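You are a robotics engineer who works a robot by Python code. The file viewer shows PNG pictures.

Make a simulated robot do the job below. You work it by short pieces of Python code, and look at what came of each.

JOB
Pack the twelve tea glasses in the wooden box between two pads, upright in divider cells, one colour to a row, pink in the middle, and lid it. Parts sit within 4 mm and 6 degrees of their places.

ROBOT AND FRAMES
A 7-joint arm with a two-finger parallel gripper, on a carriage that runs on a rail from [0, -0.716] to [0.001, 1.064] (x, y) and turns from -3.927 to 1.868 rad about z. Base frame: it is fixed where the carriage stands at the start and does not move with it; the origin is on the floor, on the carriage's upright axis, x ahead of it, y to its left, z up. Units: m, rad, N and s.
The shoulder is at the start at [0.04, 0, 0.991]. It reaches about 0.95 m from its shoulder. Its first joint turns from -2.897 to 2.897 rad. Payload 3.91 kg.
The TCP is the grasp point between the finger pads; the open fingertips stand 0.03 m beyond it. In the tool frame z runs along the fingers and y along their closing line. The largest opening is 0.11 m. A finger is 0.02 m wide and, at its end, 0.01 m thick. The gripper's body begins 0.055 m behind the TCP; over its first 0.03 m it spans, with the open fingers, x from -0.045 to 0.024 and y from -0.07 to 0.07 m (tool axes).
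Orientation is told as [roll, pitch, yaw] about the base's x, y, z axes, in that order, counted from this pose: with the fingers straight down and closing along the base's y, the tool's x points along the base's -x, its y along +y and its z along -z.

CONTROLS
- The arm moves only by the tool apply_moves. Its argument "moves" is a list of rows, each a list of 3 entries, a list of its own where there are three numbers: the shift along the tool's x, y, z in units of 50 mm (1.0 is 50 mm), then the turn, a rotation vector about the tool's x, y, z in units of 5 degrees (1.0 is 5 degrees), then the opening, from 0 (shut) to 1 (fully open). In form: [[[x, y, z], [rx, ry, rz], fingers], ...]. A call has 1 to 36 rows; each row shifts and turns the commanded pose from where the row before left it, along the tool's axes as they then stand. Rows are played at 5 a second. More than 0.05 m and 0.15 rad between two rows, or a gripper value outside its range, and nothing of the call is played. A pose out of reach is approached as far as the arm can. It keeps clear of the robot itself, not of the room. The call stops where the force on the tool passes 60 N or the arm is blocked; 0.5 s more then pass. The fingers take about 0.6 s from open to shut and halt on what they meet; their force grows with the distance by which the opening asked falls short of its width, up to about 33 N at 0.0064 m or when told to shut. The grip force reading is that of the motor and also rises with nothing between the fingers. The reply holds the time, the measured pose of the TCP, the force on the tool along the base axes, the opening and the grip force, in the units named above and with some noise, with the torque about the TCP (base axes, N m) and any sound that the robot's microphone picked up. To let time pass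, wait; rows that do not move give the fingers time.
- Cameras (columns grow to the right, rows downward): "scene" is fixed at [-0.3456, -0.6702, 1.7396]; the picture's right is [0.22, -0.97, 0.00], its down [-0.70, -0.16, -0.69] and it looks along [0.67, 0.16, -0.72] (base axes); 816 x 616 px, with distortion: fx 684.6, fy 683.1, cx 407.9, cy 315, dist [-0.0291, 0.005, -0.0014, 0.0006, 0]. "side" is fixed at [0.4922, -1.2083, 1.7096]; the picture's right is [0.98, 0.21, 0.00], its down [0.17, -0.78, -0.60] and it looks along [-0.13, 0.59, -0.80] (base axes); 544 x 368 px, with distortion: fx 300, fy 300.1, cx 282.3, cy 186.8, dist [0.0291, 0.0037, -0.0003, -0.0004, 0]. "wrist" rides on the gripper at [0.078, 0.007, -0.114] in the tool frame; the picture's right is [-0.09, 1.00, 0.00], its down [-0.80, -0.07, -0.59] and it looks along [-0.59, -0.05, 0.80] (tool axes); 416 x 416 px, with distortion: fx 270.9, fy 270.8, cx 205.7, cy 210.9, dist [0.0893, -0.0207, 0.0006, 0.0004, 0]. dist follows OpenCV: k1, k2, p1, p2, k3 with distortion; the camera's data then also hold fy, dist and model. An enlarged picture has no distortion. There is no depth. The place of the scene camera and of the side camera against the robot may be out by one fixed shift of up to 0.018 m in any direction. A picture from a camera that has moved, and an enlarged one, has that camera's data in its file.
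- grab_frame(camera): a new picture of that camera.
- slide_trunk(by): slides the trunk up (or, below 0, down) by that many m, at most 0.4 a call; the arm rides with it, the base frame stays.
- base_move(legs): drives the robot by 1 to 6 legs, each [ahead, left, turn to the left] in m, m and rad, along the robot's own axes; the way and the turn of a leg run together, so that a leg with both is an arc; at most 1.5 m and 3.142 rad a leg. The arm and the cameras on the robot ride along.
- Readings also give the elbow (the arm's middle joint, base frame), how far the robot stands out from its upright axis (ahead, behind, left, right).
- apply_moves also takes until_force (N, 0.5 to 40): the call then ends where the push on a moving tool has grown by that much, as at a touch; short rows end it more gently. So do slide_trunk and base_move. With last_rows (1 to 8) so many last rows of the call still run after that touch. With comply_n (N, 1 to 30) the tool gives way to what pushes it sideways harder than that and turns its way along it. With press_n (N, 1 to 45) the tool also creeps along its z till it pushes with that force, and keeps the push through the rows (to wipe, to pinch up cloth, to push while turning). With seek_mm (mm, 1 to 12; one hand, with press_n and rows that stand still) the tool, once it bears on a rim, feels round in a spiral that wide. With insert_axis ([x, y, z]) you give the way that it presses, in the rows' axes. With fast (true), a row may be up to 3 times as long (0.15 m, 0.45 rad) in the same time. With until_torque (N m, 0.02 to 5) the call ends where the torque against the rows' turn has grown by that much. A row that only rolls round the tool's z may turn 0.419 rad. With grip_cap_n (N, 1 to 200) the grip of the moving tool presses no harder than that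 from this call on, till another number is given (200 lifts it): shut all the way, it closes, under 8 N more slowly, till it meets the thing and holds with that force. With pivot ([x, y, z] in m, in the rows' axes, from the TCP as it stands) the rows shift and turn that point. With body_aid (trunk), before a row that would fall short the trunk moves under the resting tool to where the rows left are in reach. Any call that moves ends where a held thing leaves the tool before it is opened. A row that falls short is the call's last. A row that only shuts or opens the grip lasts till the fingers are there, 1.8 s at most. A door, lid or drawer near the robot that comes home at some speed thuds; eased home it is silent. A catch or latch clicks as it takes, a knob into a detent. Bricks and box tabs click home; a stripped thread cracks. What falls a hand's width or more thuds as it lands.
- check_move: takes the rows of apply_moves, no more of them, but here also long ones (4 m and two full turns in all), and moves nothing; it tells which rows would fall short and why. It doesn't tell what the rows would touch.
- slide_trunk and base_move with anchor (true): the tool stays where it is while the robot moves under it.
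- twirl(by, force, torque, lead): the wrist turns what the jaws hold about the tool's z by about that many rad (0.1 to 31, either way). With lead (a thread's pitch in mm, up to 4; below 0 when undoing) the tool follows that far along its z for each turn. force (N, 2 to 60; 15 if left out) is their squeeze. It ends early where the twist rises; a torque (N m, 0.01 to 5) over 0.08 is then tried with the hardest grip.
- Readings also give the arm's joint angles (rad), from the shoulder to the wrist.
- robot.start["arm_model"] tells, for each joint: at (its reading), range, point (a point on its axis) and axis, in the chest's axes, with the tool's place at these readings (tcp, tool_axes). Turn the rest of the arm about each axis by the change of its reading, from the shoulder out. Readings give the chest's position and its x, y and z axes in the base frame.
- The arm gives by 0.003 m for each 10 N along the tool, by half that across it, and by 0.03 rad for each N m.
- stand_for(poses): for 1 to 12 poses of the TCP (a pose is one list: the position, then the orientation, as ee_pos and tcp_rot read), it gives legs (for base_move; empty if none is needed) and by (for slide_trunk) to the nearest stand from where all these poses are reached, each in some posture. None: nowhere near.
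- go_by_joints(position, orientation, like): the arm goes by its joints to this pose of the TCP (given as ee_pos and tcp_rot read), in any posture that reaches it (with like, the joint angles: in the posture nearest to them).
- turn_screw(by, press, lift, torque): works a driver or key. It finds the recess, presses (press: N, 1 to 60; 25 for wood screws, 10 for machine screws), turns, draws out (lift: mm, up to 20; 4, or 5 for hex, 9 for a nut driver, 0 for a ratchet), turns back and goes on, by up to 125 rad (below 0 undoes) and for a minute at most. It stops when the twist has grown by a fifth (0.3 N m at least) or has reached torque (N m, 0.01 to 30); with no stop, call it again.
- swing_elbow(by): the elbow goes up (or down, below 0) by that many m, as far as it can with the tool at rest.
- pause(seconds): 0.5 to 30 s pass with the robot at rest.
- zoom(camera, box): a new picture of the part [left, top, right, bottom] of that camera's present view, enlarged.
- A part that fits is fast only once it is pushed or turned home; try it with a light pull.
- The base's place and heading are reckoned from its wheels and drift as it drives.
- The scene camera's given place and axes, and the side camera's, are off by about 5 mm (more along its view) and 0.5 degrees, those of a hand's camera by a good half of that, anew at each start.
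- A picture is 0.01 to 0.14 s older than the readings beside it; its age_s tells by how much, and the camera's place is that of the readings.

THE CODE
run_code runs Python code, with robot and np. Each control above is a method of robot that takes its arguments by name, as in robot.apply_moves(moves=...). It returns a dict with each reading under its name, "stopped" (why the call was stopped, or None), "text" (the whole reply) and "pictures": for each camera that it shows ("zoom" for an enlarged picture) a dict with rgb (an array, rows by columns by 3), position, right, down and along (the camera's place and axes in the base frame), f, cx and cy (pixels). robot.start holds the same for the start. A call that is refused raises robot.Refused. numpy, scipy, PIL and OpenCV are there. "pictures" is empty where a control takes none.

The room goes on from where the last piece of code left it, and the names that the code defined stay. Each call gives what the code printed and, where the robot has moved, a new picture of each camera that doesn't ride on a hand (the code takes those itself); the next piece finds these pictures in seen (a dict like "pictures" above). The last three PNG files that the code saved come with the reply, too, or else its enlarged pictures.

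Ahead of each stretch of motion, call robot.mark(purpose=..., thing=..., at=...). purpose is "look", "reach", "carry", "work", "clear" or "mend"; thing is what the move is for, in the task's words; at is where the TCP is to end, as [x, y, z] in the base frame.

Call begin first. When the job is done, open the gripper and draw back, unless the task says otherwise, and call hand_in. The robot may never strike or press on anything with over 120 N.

Request:
begin()

```text
The code runs in /workdir/runs/start0.
time: 0.0
ee_pos: [-0.0197, -0.4209, 1.0801]
tcp_rot: [0.0, -0.001, 0.002]
contact_force: [0.5, 0.5, 0.3]
wrist_torque: [-0.03, 0.0, 0.0]
gripper_width: 0.1099
grip_force: 0.1
joint angles: [1.798, 0.093, 0.089, 1.808, -0.009, 1.241, -1.707]
elbow: [0.0296, -0.0729, 1.365]
trunk travel left (down, up): [-0.436, 0.154]
robot x, y, heading: [0.0005, -0.0005, -0.001]
stands out: [0.209, 0.209, 1.274, 0.926]
chest position: [-0.0001, 0.0008, 0.9902]
chest axes: [[1.0, 0.0, 0.0], [0.0, 1.0, 0.0], [0.0, 0.0, 1.0]]
at 0 s; pictures: scene, side
```

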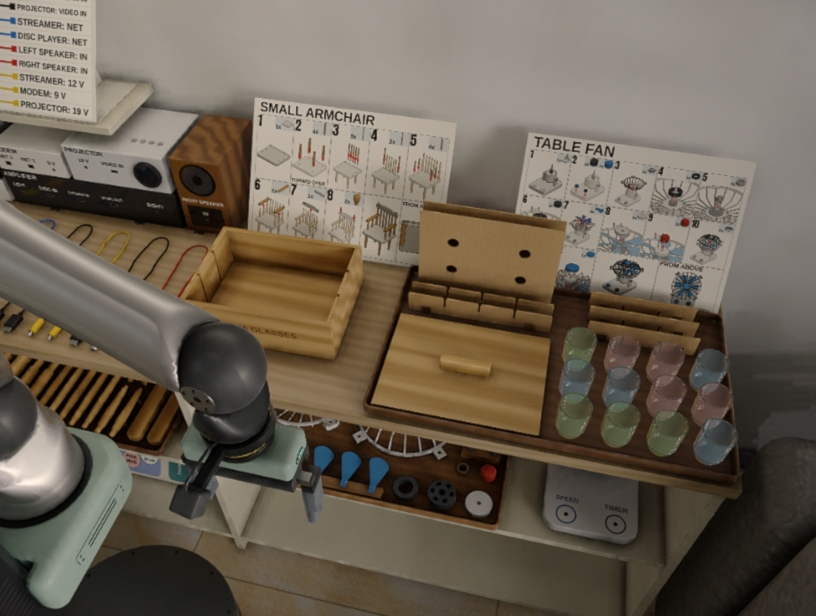

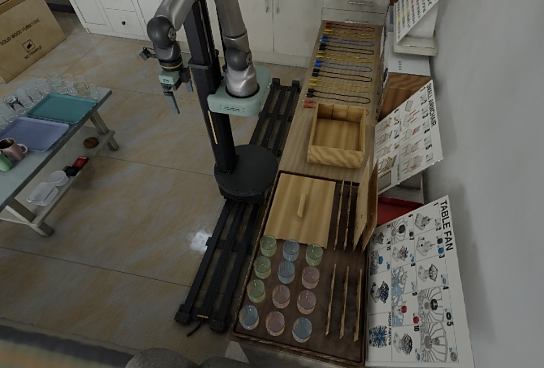

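```python
print(robot.start.keys())
print(robot.start['text'])
print(robot.start['arm_model'])
for k,v in robot.start['pictures'].items():
    print(k,{a:b for a,b in v.items() if a!='rgb'})
from PIL import Image
import os
print(os.getcwd(), os.listdir('.'))
def sv(r,name,key='zoom'):
    p=r['pictures'][key]; Image.fromarray(p['rgb']).save(name); return p
z1=sv(robot.zoom(camera='scene',box=[170,200,380,380]),'z1.png')
z2=sv(robot.zoom(camera='scene',box=[360,180,590,450]),'z2.png')
z3=sv(robot.zoom(camera='scene',box=[540,270,760,490]),'z3.png')
print({a:b for a,b in z1.items() if a!='rgb'}, z1['rgb'].shape)
```

```text
dict_keys(['stopped', 'text', 'time', 'ee_pos', 'tcp_rot', 'contact_force', 'wrist_torque', 'gripper_width', 'grip_force', 'joint angles', 'elbow', 'trunk travel left (down, up)', 'robot x, y, heading', 'stands out', 'chest position', 'chest axes', 'pictures', 'arm_model'])
time: 0.0
ee_pos: [-0.0197, -0.4209, 1.0801]
tcp_rot: [0.0, -0.001, 0.002]
contact_force: [0.5, 0.5, 0.3]
wrist_torque: [-0.03, 0.0, 0.0]
gripper_width: 0.1099
grip_force: 0.1
joint angles: [1.798, 0.093, 0.089, 1.808, -0.009, 1.241, -1.707]
elbow: [0.0296, -0.0729, 1.365]
trunk travel left (down, up): [-0.436, 0.154]
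robot x, y, heading: [0.0005, -0.0005, -0.001]
stands out: [0.209, 0.209, 1.274, 0.926]
chest position: [-0.0001, 0.0008, 0.9902]
chest axes: [[1.0, 0.0, 0.0], [0.0, 1.0, 0.0], [0.0, 0.0, 1.0]]
{'at': [1.79699, 0.09285, 0.08814, 1.80834, -0.00873, 1.24093, -1.70641], 'range': [[-2.86234, 2.86234], [-1.46608, 2.05949], [-2.56563, 2.56563], [0.03491, 2.56563], [-2.86234, 2.86234], [-2.00713, 2.00713], [-3.00197, 3.00197]], 'point': [[0.04, 0.0, -0.16], [0.04, 0.0, 0.0], [0.0376, -0.0103, 0.1135], [0.0269, -0.0716, 0.3749], [0.0102, -0.1917, 0.3733], [-0.0211, -0.4212, 0.294], [-0.0211, -0.4211, 0.224]], 'axis': [[0.0, 0.0, -1.0], [0.9745, -0.2242, 0.0], [-0.0208, -0.0903, 0.9957], [0.9904, -0.1379, 0.0082], [-0.1279, -0.9374, -0.324], [0.9908, -0.1352, 0.0], [0.0, 0.0001, -1.0]], 'slides': [False, False, False, False, False, False, False], 'tcp': [-0.0211, -0.4211, 0.089], 'tool_axes': [[-1.0, 0.0, 0.0], [0.0, 1.0, 0.0001], [0.0, 0.0001, -1.0]]}
scene {'position': array([-0.3456, -0.6702,  1.7396]), 'right': array([ 0.2244, -0.9745,  0.    ]), 'down': array([-0.704 , -0.1621, -0.6915]), 'along': array([ 0.6738,  0.1552, -0.7224]), 'f': 684.6, 'cx': 407.9, 'cy': 315.0, 'fy': 683.1, 'dist': array([-0.0291,  0.005 , -0.0014,  0.0006,  0.    ]), 'model': 'radial', 'age_s': 0.102}
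wrist {'position': array([-0.0988, -0.4161,  1.1914]), 'right': array([0.0871, 0.9962, 0.002 ]), 'down': array([ 0.8011, -0.0713,  0.5943]), 'along': array([ 0.5921, -0.0501, -0.8043]), 'f': 270.9, 'cx': 205.7, 'cy': 210.9, 'fy': 270.8, 'dist': array([ 0.0893, -0.0207,  0.0006,  0.0004,  0.    ]), 'model': 'radial', 'age_s': 0.054}
side {'position': array([ 0.4922, -1.2083,  1.7096]), 'right': array([0.9775, 0.2108, 0.    ]), 'down': array([ 0.1684, -0.7808, -0.6017]), 'along': array([-0.1268,  0.5882, -0.7987]), 'f': 300.0, 'cx': 282.3, 'cy': 186.8, 'fy': 300.1, 'dist': array([ 0.0291,  0.0037, -0.0003, -0.0004,  0.    ]), 'model': 'radial', 'age_s': 0.076}
/workdir/runs/start0 ['now.json', '.link', '.new', '.mark', '.shown', 'printed.txt', 'pics']
{'position': array([-0.3456, -0.6702,  1.7396]), 'right': array([ 0.2244, -0.9745,  0.    ]), 'down': array([-0.704 , -0.1621, -0.6915]), 'along': array([ 0.6738,  0.1552, -0.7224]), 'f': 2312.4, 'cx': 858.7, 'cy': 390.4, 'age_s': 0.102} (612, 816, 3)
at 0 s; pictures: z1.png, z2.png, z3.png
```

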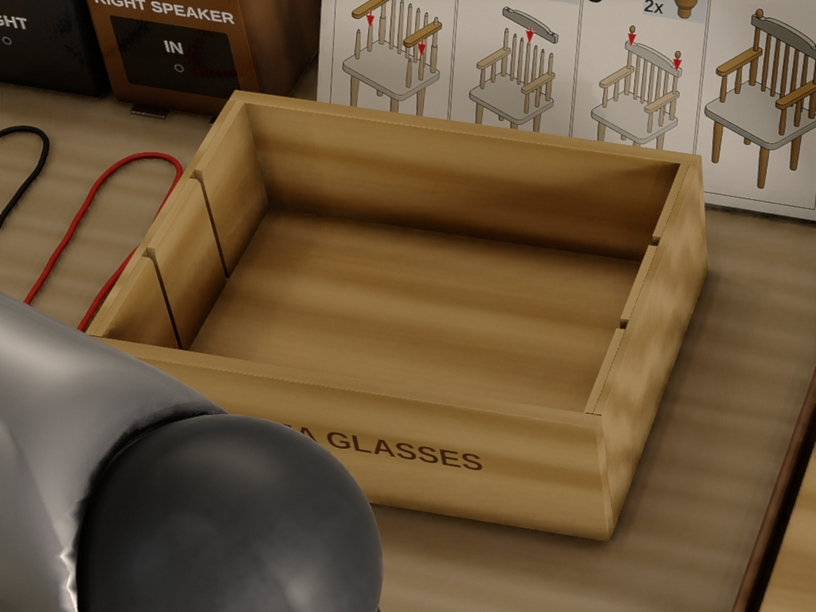

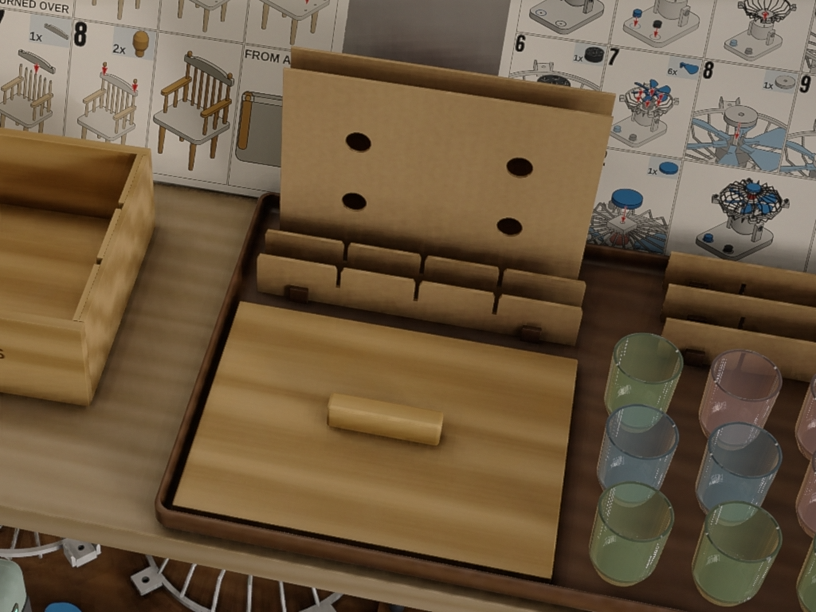

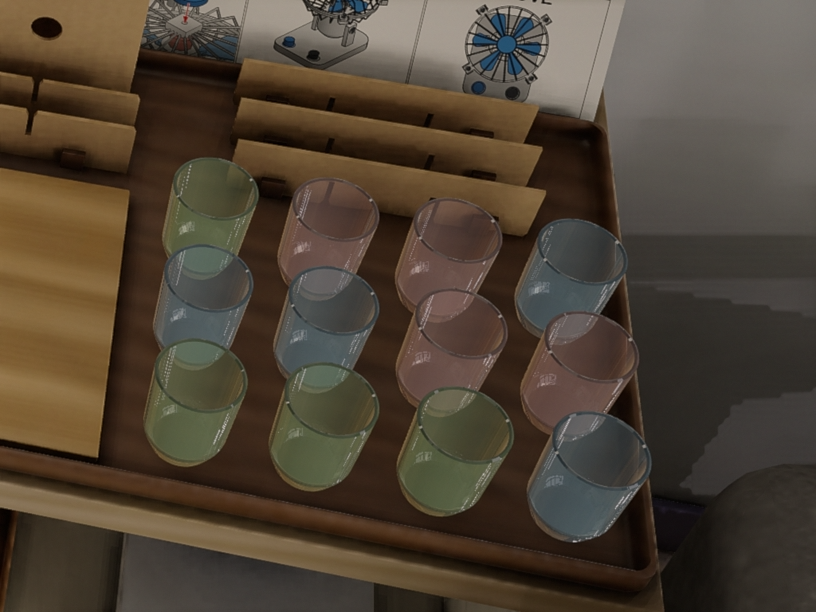

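```python
s1=sv(robot.zoom(camera='side',box=[290,90,390,180]),'z1.png')
s2=sv(robot.zoom(camera='side',box=[255,150,395,270]),'z2.png')
s3=sv(robot.zoom(camera='side',box=[225,230,385,368]),'z3.png')
print({a:b for a,b in s1.items() if a!='rgb'}, s1['rgb'].shape)
```

```text
{'position': array([ 0.4922, -1.2083,  1.7096]), 'right': array([0.9775, 0.2108, 0.    ]), 'down': array([ 0.1684, -0.7808, -0.6017]), 'along': array([-0.1268,  0.5882, -0.7987]), 'f': 1241.8, 'cx': 33.9, 'cy': 399.3, 'age_s': 0.076} (371, 544, 3)
at 0 s; pictures: z1.png, z2.png, z3.png
```

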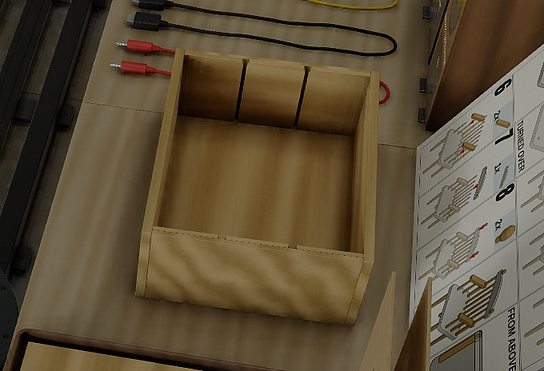

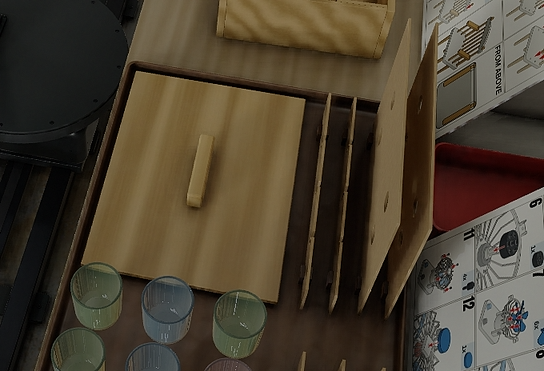

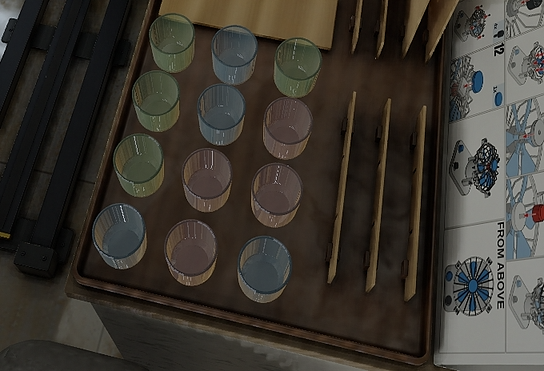

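```python
import cv2, pickle
def ray(p,u,v):
    x=(u-p['cx'])/p['f']; y=(v-p['cy'])/p.get('fy',p['f'])
    if 'dist' in p and p['dist'] is not None:
        K=np.array([[p['f'],0,p['cx']],[0,p.get('fy',p['f']),p['cy']],[0,0,1]])
        x,y=cv2.undistortPoints(np.array([[[u,v]]],float),K,np.array(p['dist'],float))[0,0]
    d=x*np.array(p['right'])+y*np.array(p['down'])+np.array(p['along'])
    return np.array(p['position'],float),d/np.linalg.norm(d)
def proj(p,X):
    X=np.atleast_2d(np.array(X,float))-np.array(p['position'])
    z=X@np.array(p['along']); x=X@np.array(p['right'])/z; y=X@np.array(p['down'])/z
    if 'dist' in p and p['dist'] is not None:
        k1,k2,p1,p2,k3=p['dist']; r2=x*x+y*y; c=1+k1*r2+k2*r2**2+k3*r2**3
        x,y=x*c+2*p1*x*y+p2*(r2+2*x*x), y*c+p1*(r2+2*y*y)+2*p2*x*y
    return np.stack([p['cx']+p['f']*x,p['cy']+p.get('fy',p['f'])*y],1)
def tri(*obs):
    A=np.zeros((3,3));b=np.zeros(3);rs=[]
    for p,u,v in obs:
        o,d=ray(p,u,v);M=np.eye(3)-np.outer(d,d);A+=M;b+=M@o;rs.append((o,M))
    X=np.linalg.solve(A,b)
    return X,[round(float(np.linalg.norm(M@(X-o))),4) for o,M in rs]
def onz(p,u,v,z):
    o,d=ray(p,u,v);return o+d*(z-o[2])/d[2]
def onplane(p,u,v,P0,n):
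    o,d=ray(p,u,v);return o+d*((np.array(P0)-o)@n)/(d@n)
np.set_printoptions(precision=4,suppress=True,linewidth=150)
a1=sv(robot.zoom(camera='scene',box=[400,190,500,300]),'z1.png')
a2=sv(robot.zoom(camera='scene',box=[470,200,580,340]),'z2.png')
a3=sv(robot.zoom(camera='scene',box=[580,275,716,375]),'z3.png')
for a in (a1,a2,a3): print(a['f'],a['cx'],a['cy'],a['rgb'].shape)
print(tri((z1,237,91),(s1,177,50)))
print(tri((z1,702,155),(s1,373,262)))
print(tri((z1,603,420),(s1,143,232)))
print(tri((z1,610,540),(s1,136,296)))
print(tri((z1,237,91),(s1,380,72)))
```

```text
3798.2 174.0 695.2 (612, 816, 3)
2981.9 -102.7 502.2 (612, 816, 3)
4063.2 -1022.7 244.9 (612, 816, 3)
(array([ 0.4323, -0.2029,  0.9985]), [0.0414, 0.0414])
(array([ 0.6355, -0.3528,  0.8594]), [0.0041, 0.0041])
(array([ 0.4187, -0.3608,  0.8612]), [0.0046, 0.0046])
(array([ 0.4177, -0.3571,  0.7652]), [0.0045, 0.0045])
(array([ 0.6295, -0.0655,  0.858 ]), [0.0054, 0.0054])
at 0 s; pictures: z1.png, z2.png, z3.png
```

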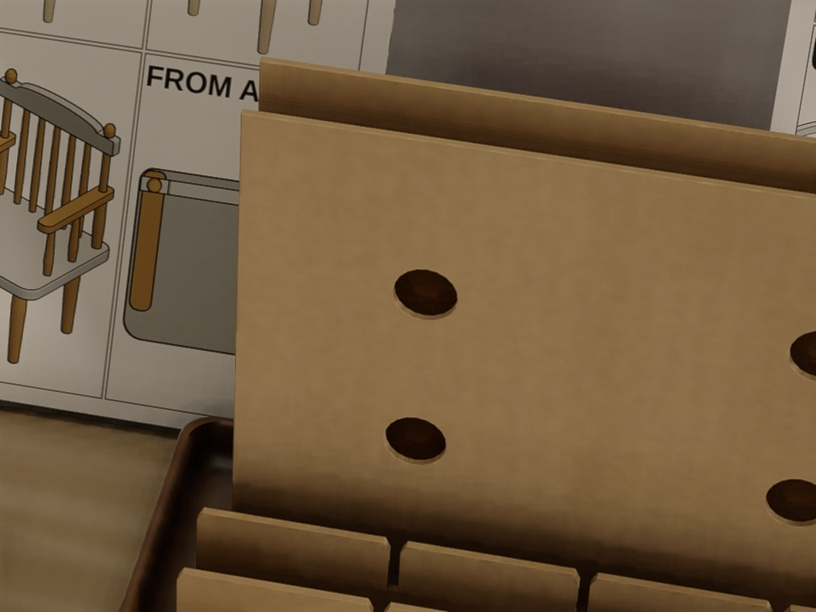

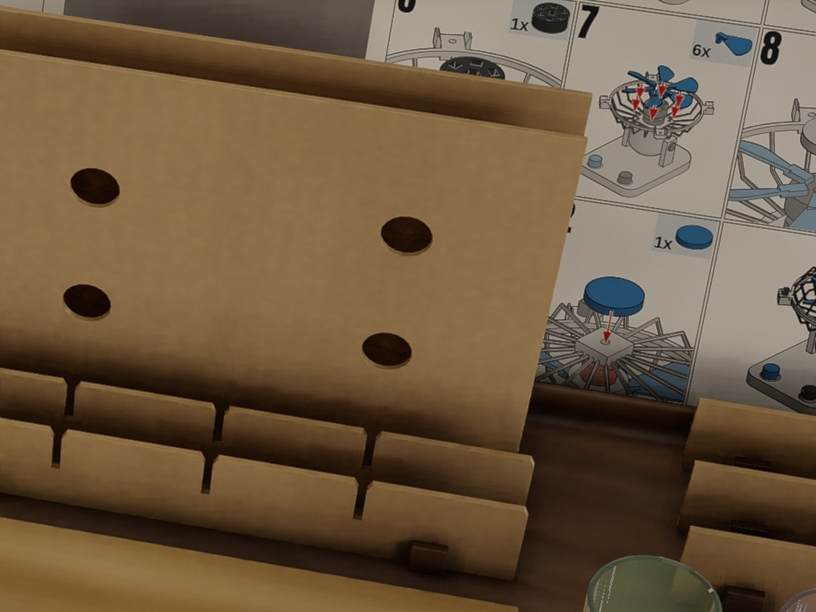

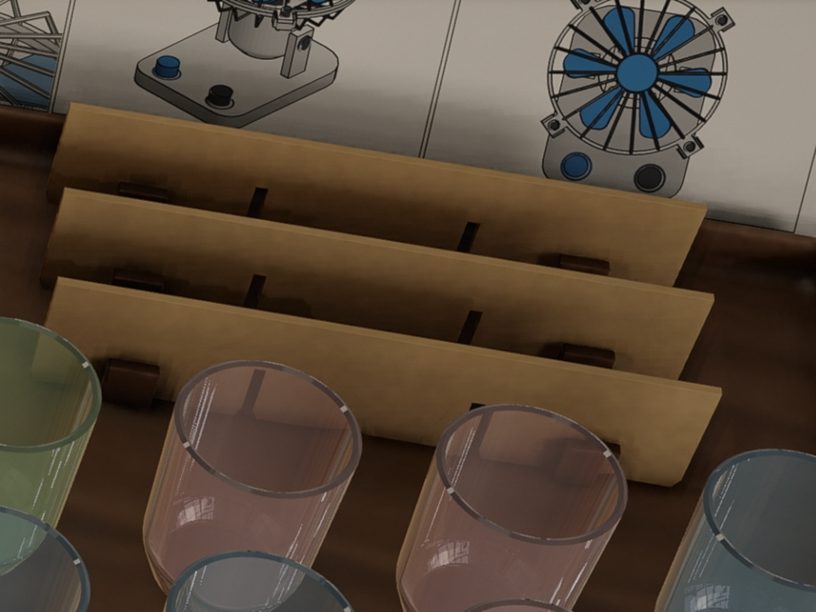

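```python
def zs(cam,box,name,scale=1):
    r=robot.zoom(camera=cam,box=box); p=dict(r['pictures']['zoom'])
    if scale!=1:
        im=cv2.resize(p['rgb'],None,fx=scale,fy=scale,interpolation=cv2.INTER_CUBIC)
        p['rgb']=im; p['f']*=scale; p['cx']=(p['cx']+.5)*scale-.5; p['cy']=(p['cy']+.5)*scale-.5
    im=p['rgb']
    if cam=='side': im=np.clip(255*(im/255.)**0.75*1.15,0,255).astype(np.uint8)
    Image.fromarray(im).save(name); return p
b1=zs('side',[310,150,400,212],'z1.png',2)
b2=zs('side',[305,200,395,262],'z2.png',2)
b3=zs('side',[300,255,410,345],'z3.png',2)
```

```text
at 0 s; pictures: z1.png, z2.png, z3.png
```

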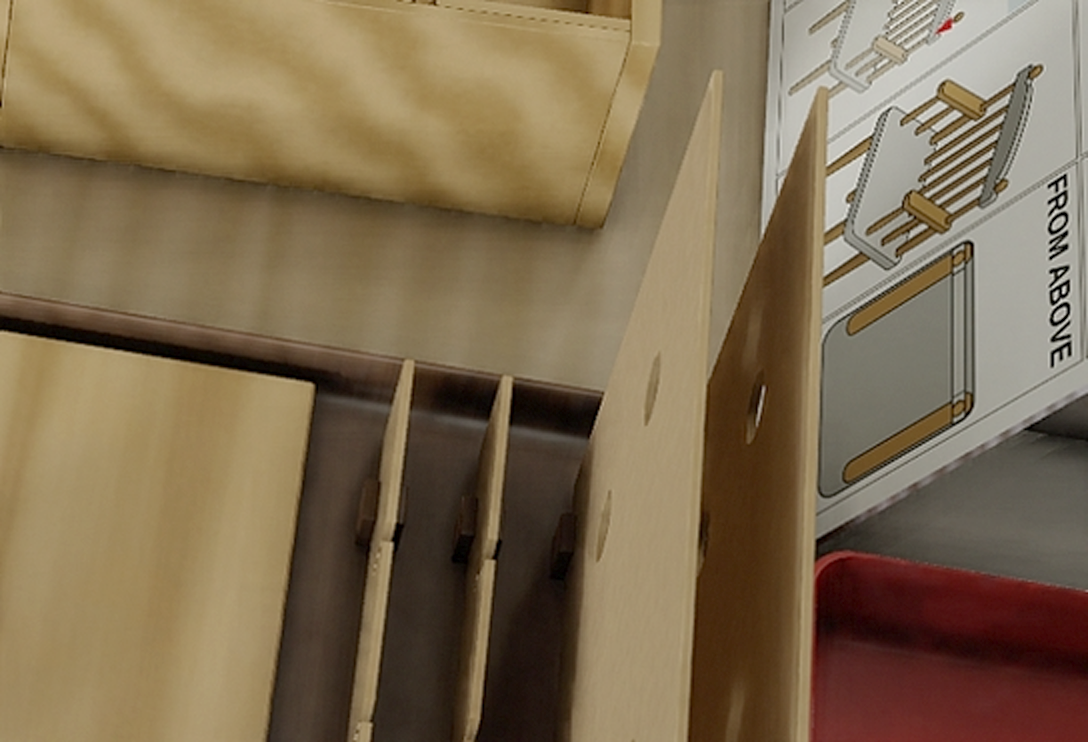

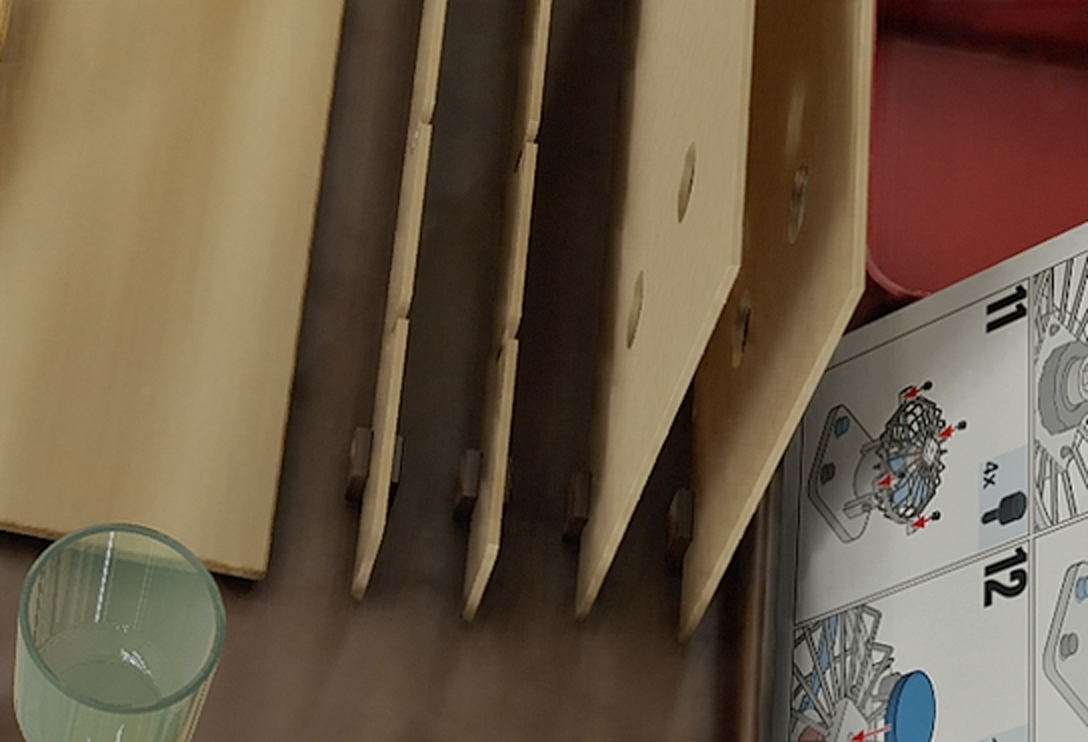

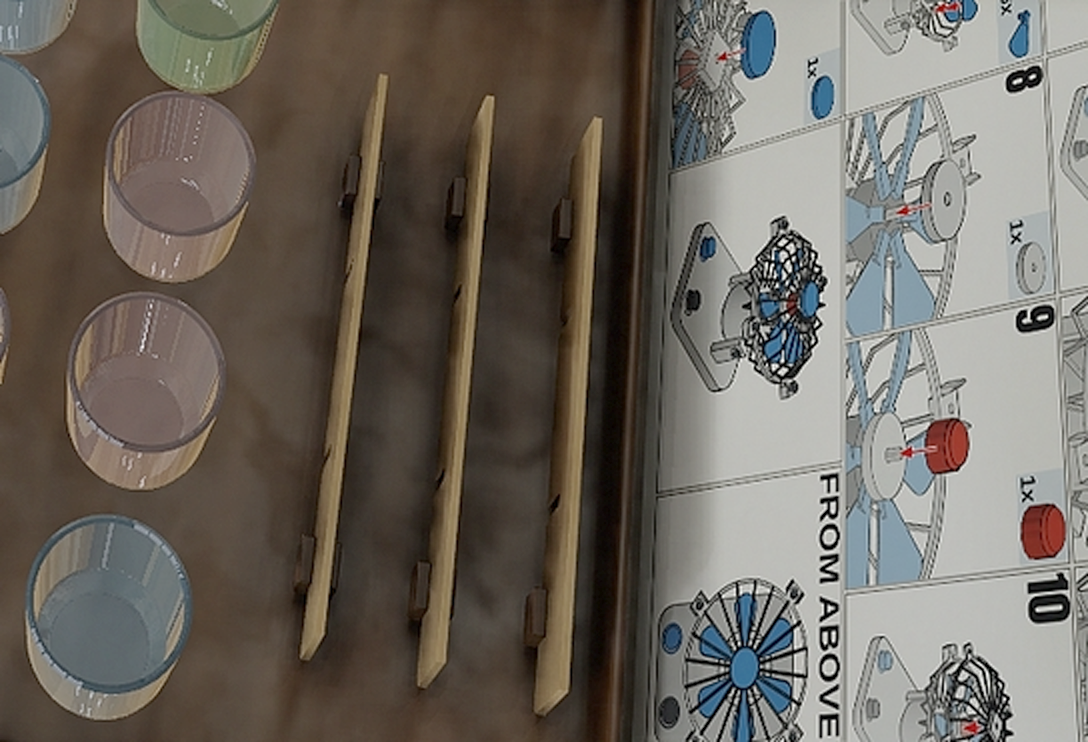

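```python
pairs={
'pad1 TL':((a1,243,111),(b1,717,71)),
'pad2 TL':((a1,262,59),(b1,823,88)),
'pad1 TR':((a2,587,137),(b2,735,265)),
'pad2 TR':((a2,590,93),(b2,860,288)),
'hole UL':((a1,426,294),(b1,652,388)),
'hole LL':((a1,416,440),(b1,604,525)),
'hole UR':((a2,406,236),(b2,686,182)),
'hole LR':((a2,387,351),(b2,635,309)),
'L1 TL':((a1,183,569),(b1,409,360)),
'L2 TL':((a1,203,509),(b1,507,377)),
'S1 TL':((a3,58,277),(b3,384,75)),
'S2 TL':((a3,65,188),(b3,490,96)),
'S3 TL':((a3,71,103),(b3,598,118)),
'S1 TR':((a3,721,390),(b3,320,637)),
'S2 TR':((a3,713,296),(b3,440,664)),
'S3 TR':((a3,706,205),(b3,561,692)),
'L1 BR':((a2,514,578),(b2,355,598)),
}
for k,v in pairs.items(): print(k,*tri(*v))
c1=zs('scene',[175,215,311,317],'z1.png')
c2=zs('scene',[260,235,396,365],'z2.png')
c3=zs('side',[295,98,385,172],'z3.png',2)
```

```text
pad1 TL [ 0.6338 -0.4698  0.9685] [0.0037, 0.0037]
pad2 TL [ 0.663  -0.4699  0.9682] [0.0037, 0.0037]
pad1 TR [ 0.6338 -0.7326  0.9683] [0.0023, 0.0023]
pad2 TR [ 0.6632 -0.7321  0.9677] [0.0025, 0.0025]
hole UL [ 0.6327 -0.5341  0.9037] [0.0034, 0.0034]
hole LL [ 0.633  -0.5339  0.8367] [0.0034, 0.0034]
hole UR [ 0.6327 -0.6678  0.903 ] [0.0027, 0.0027]
hole LR [ 0.6327 -0.6677  0.836 ] [0.0028, 0.0028]
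L1 TL [ 0.5724 -0.4643  0.815 ] [0.0042, 0.0042]
L2 TL [ 0.6034 -0.4645  0.815 ] [0.0043, 0.0043]
S1 TL [ 0.5771 -0.8058  0.8147] [0.0026, 0.0026]
S2 TL [ 0.6166 -0.8061  0.8153] [0.0025, 0.0025]
S3 TL [ 0.6566 -0.8062  0.8152] [0.0024, 0.0024]
S1 TR [ 0.5771 -1.005   0.8129] [0.0019, 0.0019]
S2 TR [ 0.6165 -1.0049  0.8136] [0.002, 0.002]
S3 TR [ 0.6558 -1.005   0.8147] [0.0022, 0.0022]
L1 BR [ 0.5717 -0.7382  0.7706] [0.0026, 0.0026]
at 0 s; pictures: z1.png, z2.png, z3.png
```

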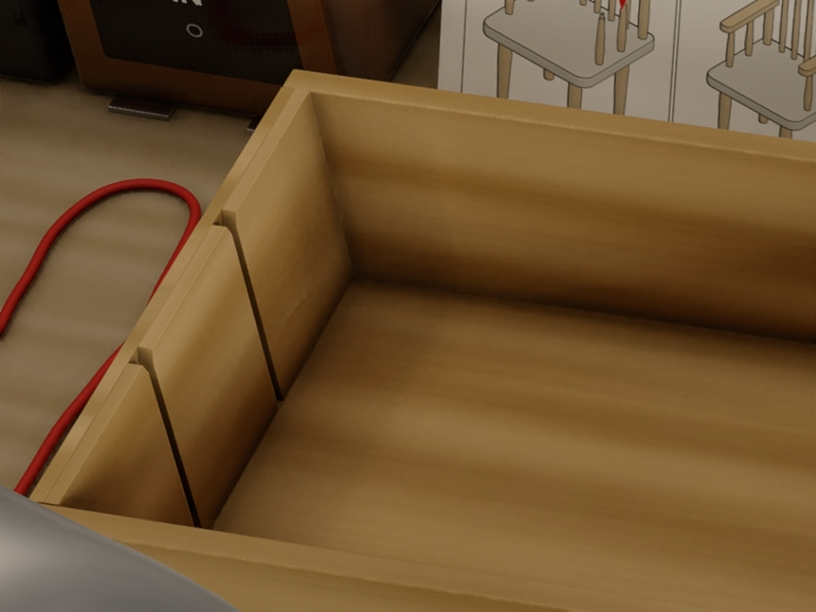

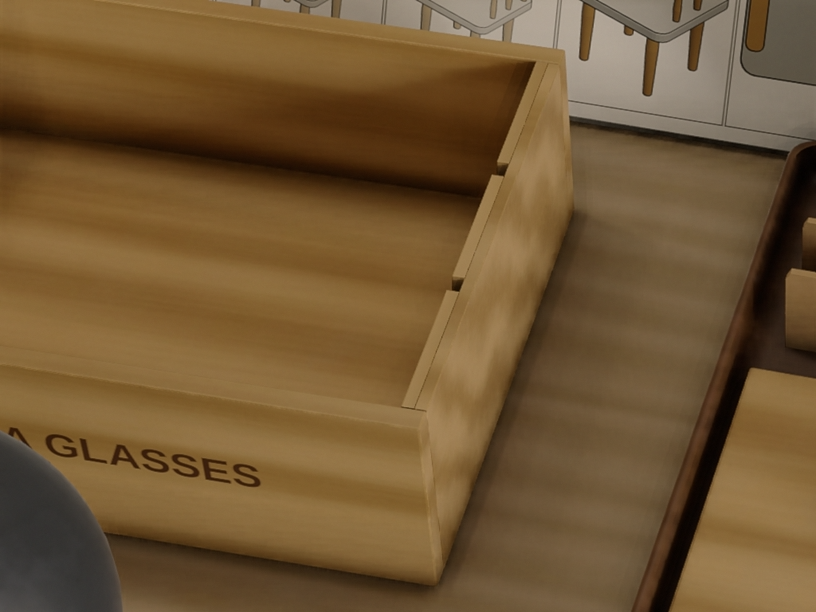

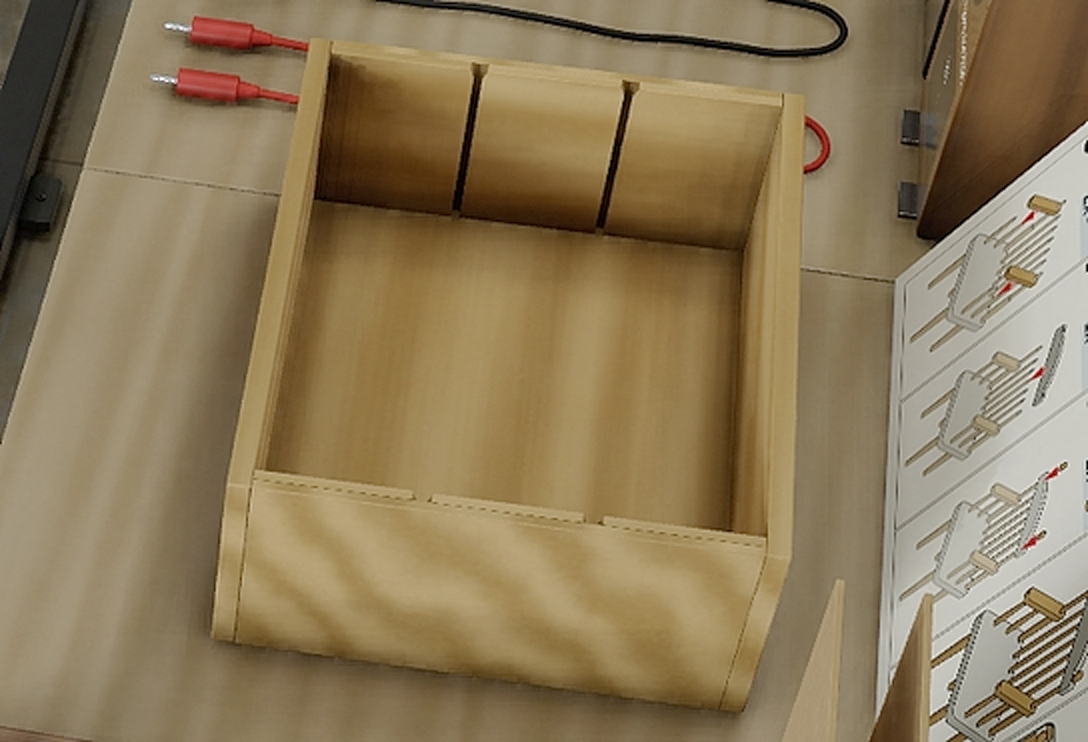

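```python
pairs2={
'box far-left outer':((c1,294,69),(c3,804,95)),
'box far-left inner':((c1,309,92),(c3,781,106)),
'box far-left floor':((c1,353,279),(c3,744,250)),
'box far-right outer':((c2,565,50),(c3,791,558)),
'box near-right outer':((c2,426,426),(c3,227,485)),
'box near-right bottom':((c2,437,585),(c3,211,638)),
'box far-right bottom':((c2,574,212),(c3,742,712)),
'box near-right inner':((c2,402,407),(c3,254,470)),
'groove far L bottom':((c1,280,401),(c3,600,233)),
'groove near L bottom':((c1,200,530),(c3,456,213)),
}
for k,v in pairs2.items(): print(k,*tri(*v))
d1=zs('scene',[365,300,565,445],'z1.png')
d2=zs('side',[255,165,345,262],'z2.png',2)
d3=zs('scene',[160,400,340,535],'z3.png')
```

```text
box far-left outer [ 0.6285 -0.0654  0.8588] [0.006, 0.006]
box far-left inner [ 0.619  -0.0748  0.8583] [0.0058, 0.0058]
box far-left floor [ 0.6196 -0.0735  0.7739] [0.0051, 0.0051]
box far-right outer [ 0.6362 -0.3522  0.8584] [0.0041, 0.0041]
box near-right outer [ 0.417  -0.3599  0.8588] [0.004, 0.004]
box near-right bottom [ 0.4166 -0.3571  0.766 ] [0.0044, 0.0044]
box far-right bottom [ 0.6362 -0.3515  0.7654] [0.0038, 0.0038]
box near-right inner [ 0.4259 -0.3475  0.8569] [0.004, 0.004]
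groove far L bottom [ 0.5536 -0.0755  0.775 ] [0.0061, 0.0061]
groove near L bottom [ 0.4868 -0.0776  0.7776] [0.0069, 0.0069]
at 0 s; pictures: z1.png, z2.png, z3.png
```

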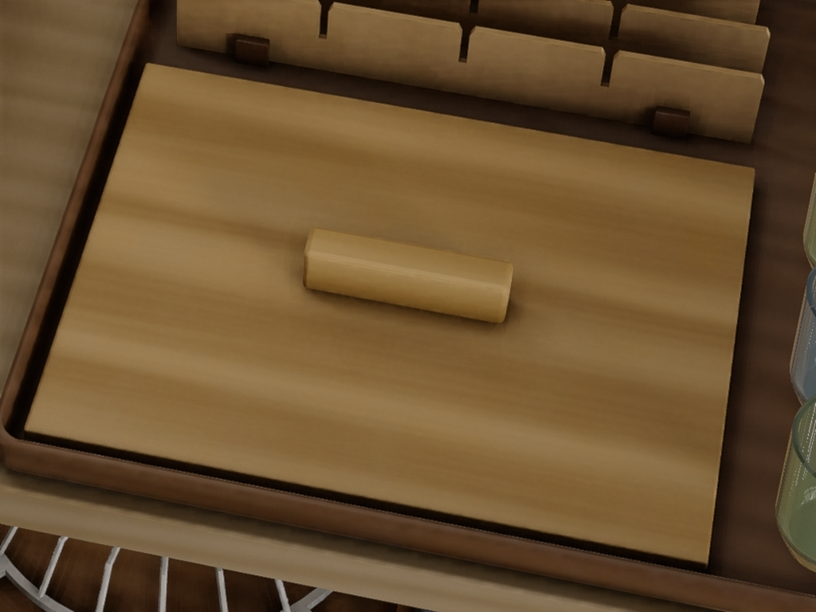

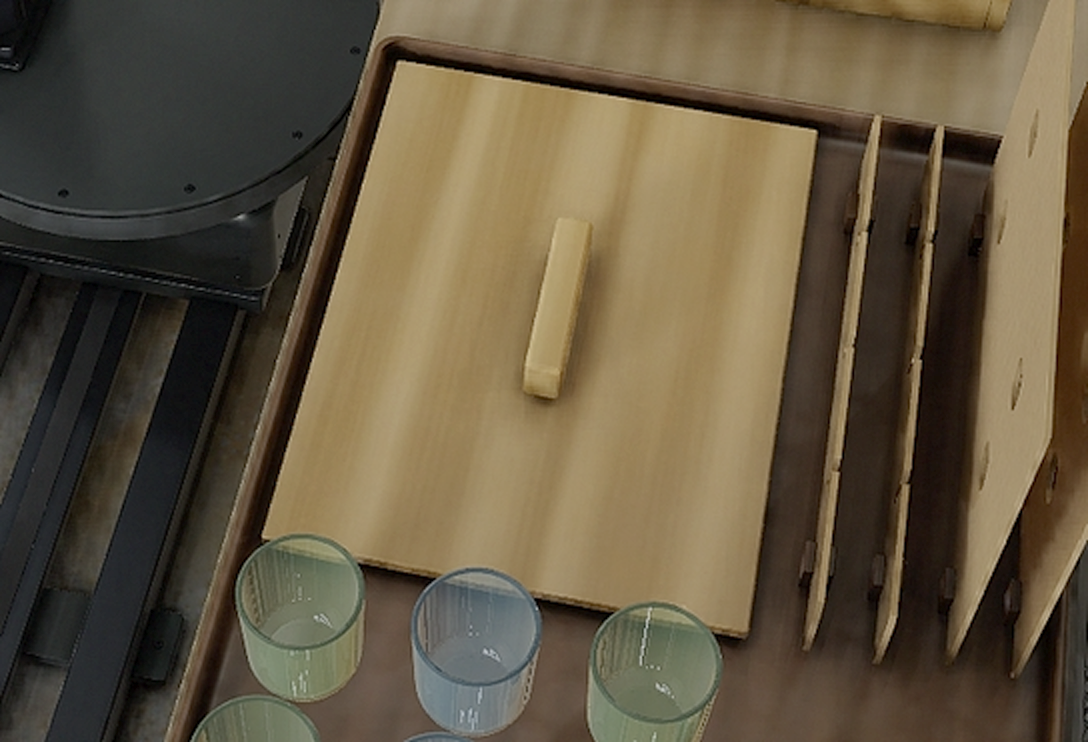

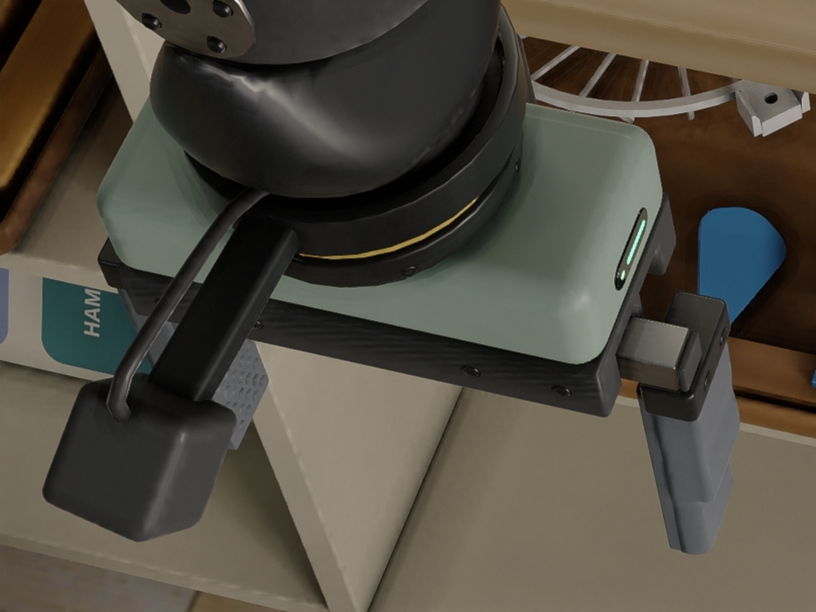

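```python
pairs3={
'lid far-left':((d1,146,63),(d2,818,129)),
'lid far-right':((d1,755,168),(d2,749,632)),
'lid near-left':((d1,25,430),(d2,397,61)),
'lid near-right':((d1,708,563),(d2,262,540)),
'handle far-left top':((d1,313,229),(d2,590,221)),
'handle far-right top':((d1,513,264),(d2,560,372)),
}
for k,v in pairs3.items(): print(k,*tri(*v))
P0=np.array([0.6327,0,0]);n=np.array([1,0,0.])
for uv in [(394,289),(457,298),(426,269),(426,319)]: print(onplane(a1,*uv,P0,n))
e1=zs('side',[135,30,215,125],'z1.png',2)
e2=zs('scene',[265,440,345,535],'z2.png')
r=robot.grab_frame(camera='wrist'); w0=r['pictures']['wrist']
Image.fromarray(cv2.resize(w0['rgb'],None,fx=2,fy=2,interpolation=cv2.INTER_CUBIC)).save('z3.png')
```

```text
lid far-left [ 0.546  -0.4527  0.7817] [0.0036, 0.0036]
lid far-right [ 0.5456 -0.7404  0.7813] [0.0022, 0.0022]
lid near-left [ 0.3255 -0.4529  0.7806] [0.0039, 0.0039]
lid near-right [ 0.3255 -0.7405  0.7796] [0.0027, 0.0027]
handle far-left top [ 0.4425 -0.5527  0.8055] [0.0029, 0.0029]
handle far-right top [ 0.4429 -0.6409  0.8056] [0.0024, 0.0024]
[ 0.6327 -0.5212  0.9072]
[ 0.6327 -0.5428  0.9073]
[ 0.6327 -0.5316  0.9179]
[ 0.6327 -0.5327  0.8961]
at 0 s; pictures: z1.png, z2.png, z3.png
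```

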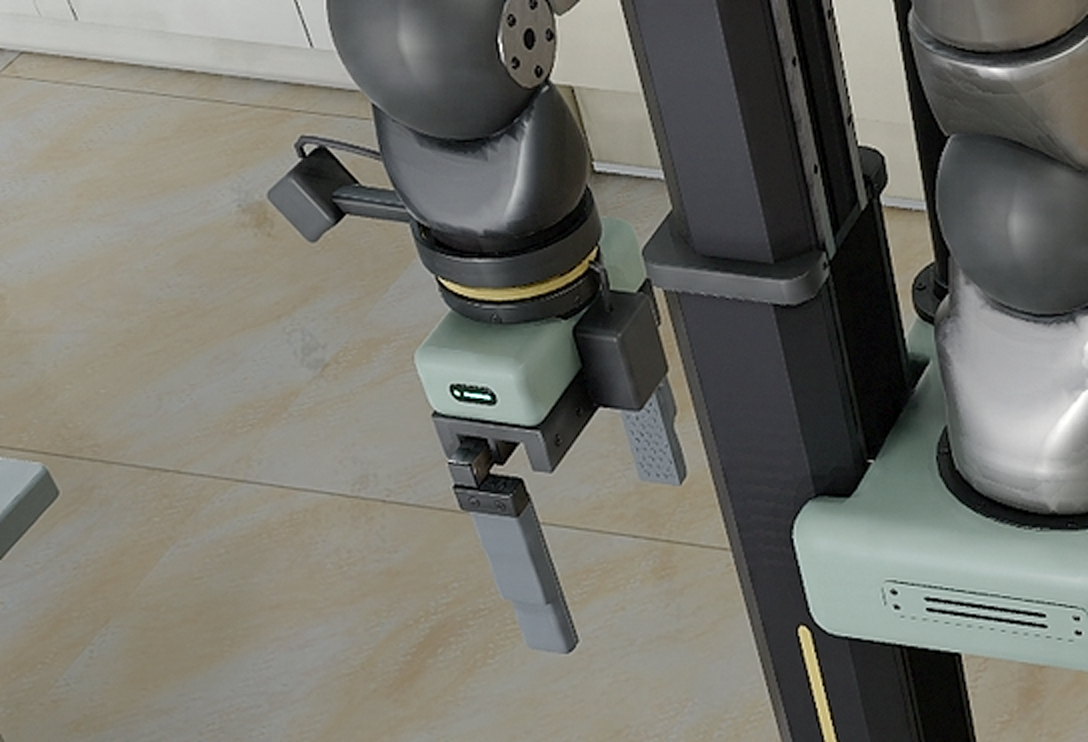

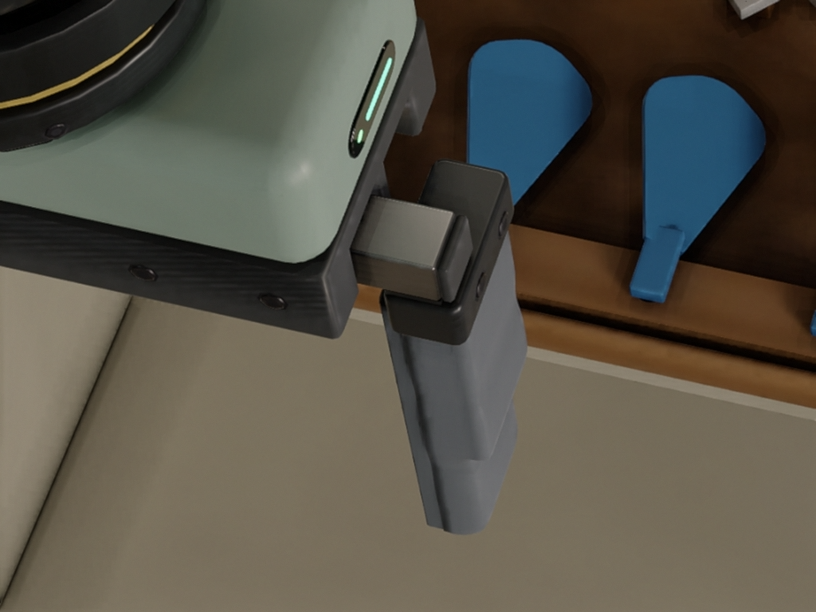

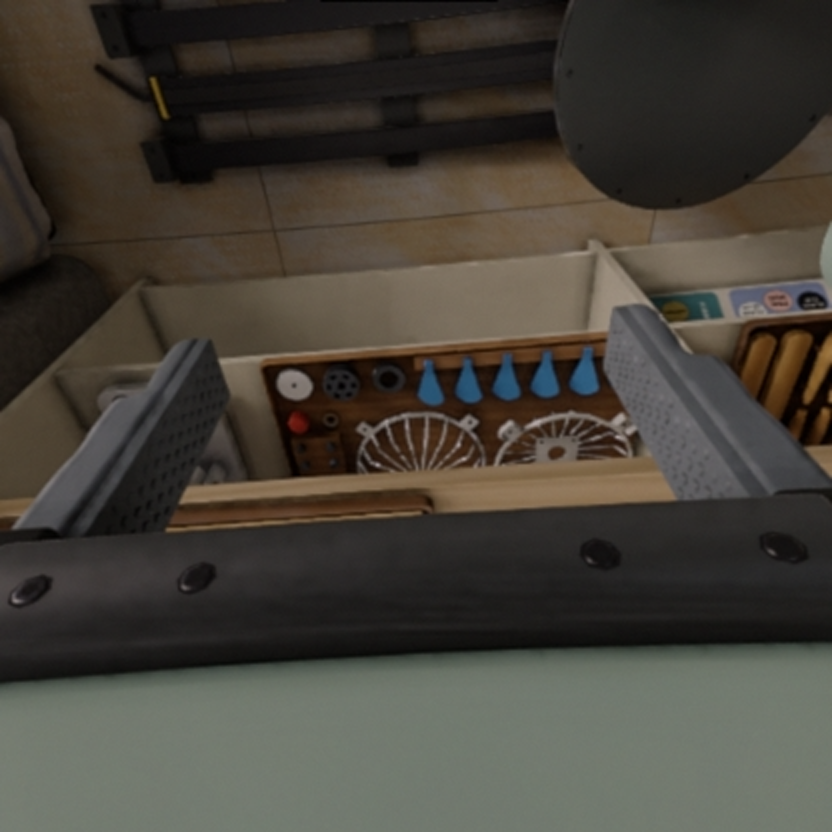

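```python
SZ={'scene':(816,616),'side':(544,368),'wrist':(416,416)}
def mosaic(cam,box,mag=5.0):
    # returns one pinhole picture (no distortion) covering box, made of zooms
    W,H=SZ[cam]; tw,th=W/mag*0.9,H/mag*0.9
    l,t,r,b=box
    nx=int(np.ceil((r-l)/tw/0.92)); ny=int(np.ceil((b-t)/th/0.92))
    xs=np.linspace(l,r-tw,nx) if nx>1 else [max(0,(l+r-tw)/2)]; ys=np.linspace(t,b-th,ny) if ny>1 else [max(0,(t+b-th)/2)]
    base=robot.start['pictures'][cam]; F=base['f']*mag
    cx=(base['cx']-l)*mag; cy=(base['cy']-t)*mag
    OW,OH=int((r-l)*mag),int((b-t)*mag)
    acc=np.zeros((OH,OW,3),np.float32); ws=np.zeros((OH,OW),np.float32); ps=[]
    for y in ys:
        for x in xs:
            p=robot.zoom(camera=cam,box=[int(x),int(y),int(min(W,x+tw)),int(min(H,y+th))])['pictures']['zoom']; ps.append(p)
            s=F/p['f']; M=np.array([[s,0,cx-s*p['cx']],[0,s,cy-s*p['cy']]])
            h,w=p['rgb'].shape[:2]
            wt=np.minimum.outer(np.minimum(np.arange(h),np.arange(h)[::-1]),np.minimum(np.arange(w),np.arange(w)[::-1])).astype(np.float32)
            wt=np.clip(wt-1,0,30)
            im=cv2.warpAffine(p['rgb'].astype(np.float32),M,(OW,OH),flags=cv2.INTER_CUBIC); w2=cv2.warpAffine(wt,M,(OW,OH))
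            acc+=im*w2[...,None]; ws+=w2
    out={k:np.mean([q[k] for q in ps],0) for k in ('position','right','down','along')}
    out.update(f=F,cx=cx,cy=cy,rgb=np.clip(acc/np.maximum(ws,1e-6)[...,None],0,255).astype(np.uint8),cam=cam)
    return out
def crop(p,l,t,r,b,name=None,scale=1,gamma=0.8,marks=None):
    l,t,r,b=[int(round(v)) for v in (l,t,r,b)]
    M=np.array([[scale,0,-l*scale],[0,scale,-t*scale]],float)
    im=cv2.warpAffine(p['rgb'],M,(int((r-l)*scale),int((b-t)*scale)),flags=cv2.INTER_CUBIC if scale>=1 else cv2.INTER_AREA)
    q=dict(p); q.update(rgb=im,f=p['f']*scale,cx=(p['cx']-l)*scale,cy=(p['cy']-t)*scale)
    if 'fy' in q: q['fy']=p['fy']*scale
    if name: show(q,name,gamma,marks)
    return q
def show(q,name,gamma=0.8,marks=None):
    im=np.ascontiguousarray(np.clip(255*(q['rgb']/255.)**gamma*1.1,0,255).astype(np.uint8))
    for m in (marks or []):
        uv=proj(q,m)
        if len(uv)==1: cv2.drawMarker(im,tuple(int(round(v)) for v in uv[0]),(255,0,0),cv2.MARKER_CROSS,9,1)
        else: cv2.polylines(im,[np.round(uv*16).astype(np.int32)],False,(255,0,0),1,cv2.LINE_AA,4)
    Image.fromarray(im).save(name)
import time
t=time.time()
SC0=mosaic('scene',[160,80,780,520],5); SD0=mosaic('side',[220,60,490,368],5.5)
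print(time.time()-t,SC0['rgb'].shape,SD0['rgb'].shape)
pickle.dump((SC0,SD0),open('m0.pkl','wb'))
g1=crop(SC0,1900,1150,2950,2000,'z1.png')
g2=crop(SD0,50,920,750,1620,'z2.png',1.4)
g3=crop(SD0,0,0,1485,1694,'z3.png',0.7)
```

```text
82.77632927894592 (2200, 3100, 3) (1694, 1485, 3)
at 0 s; pictures: z1.png, z2.png, z3.png
```

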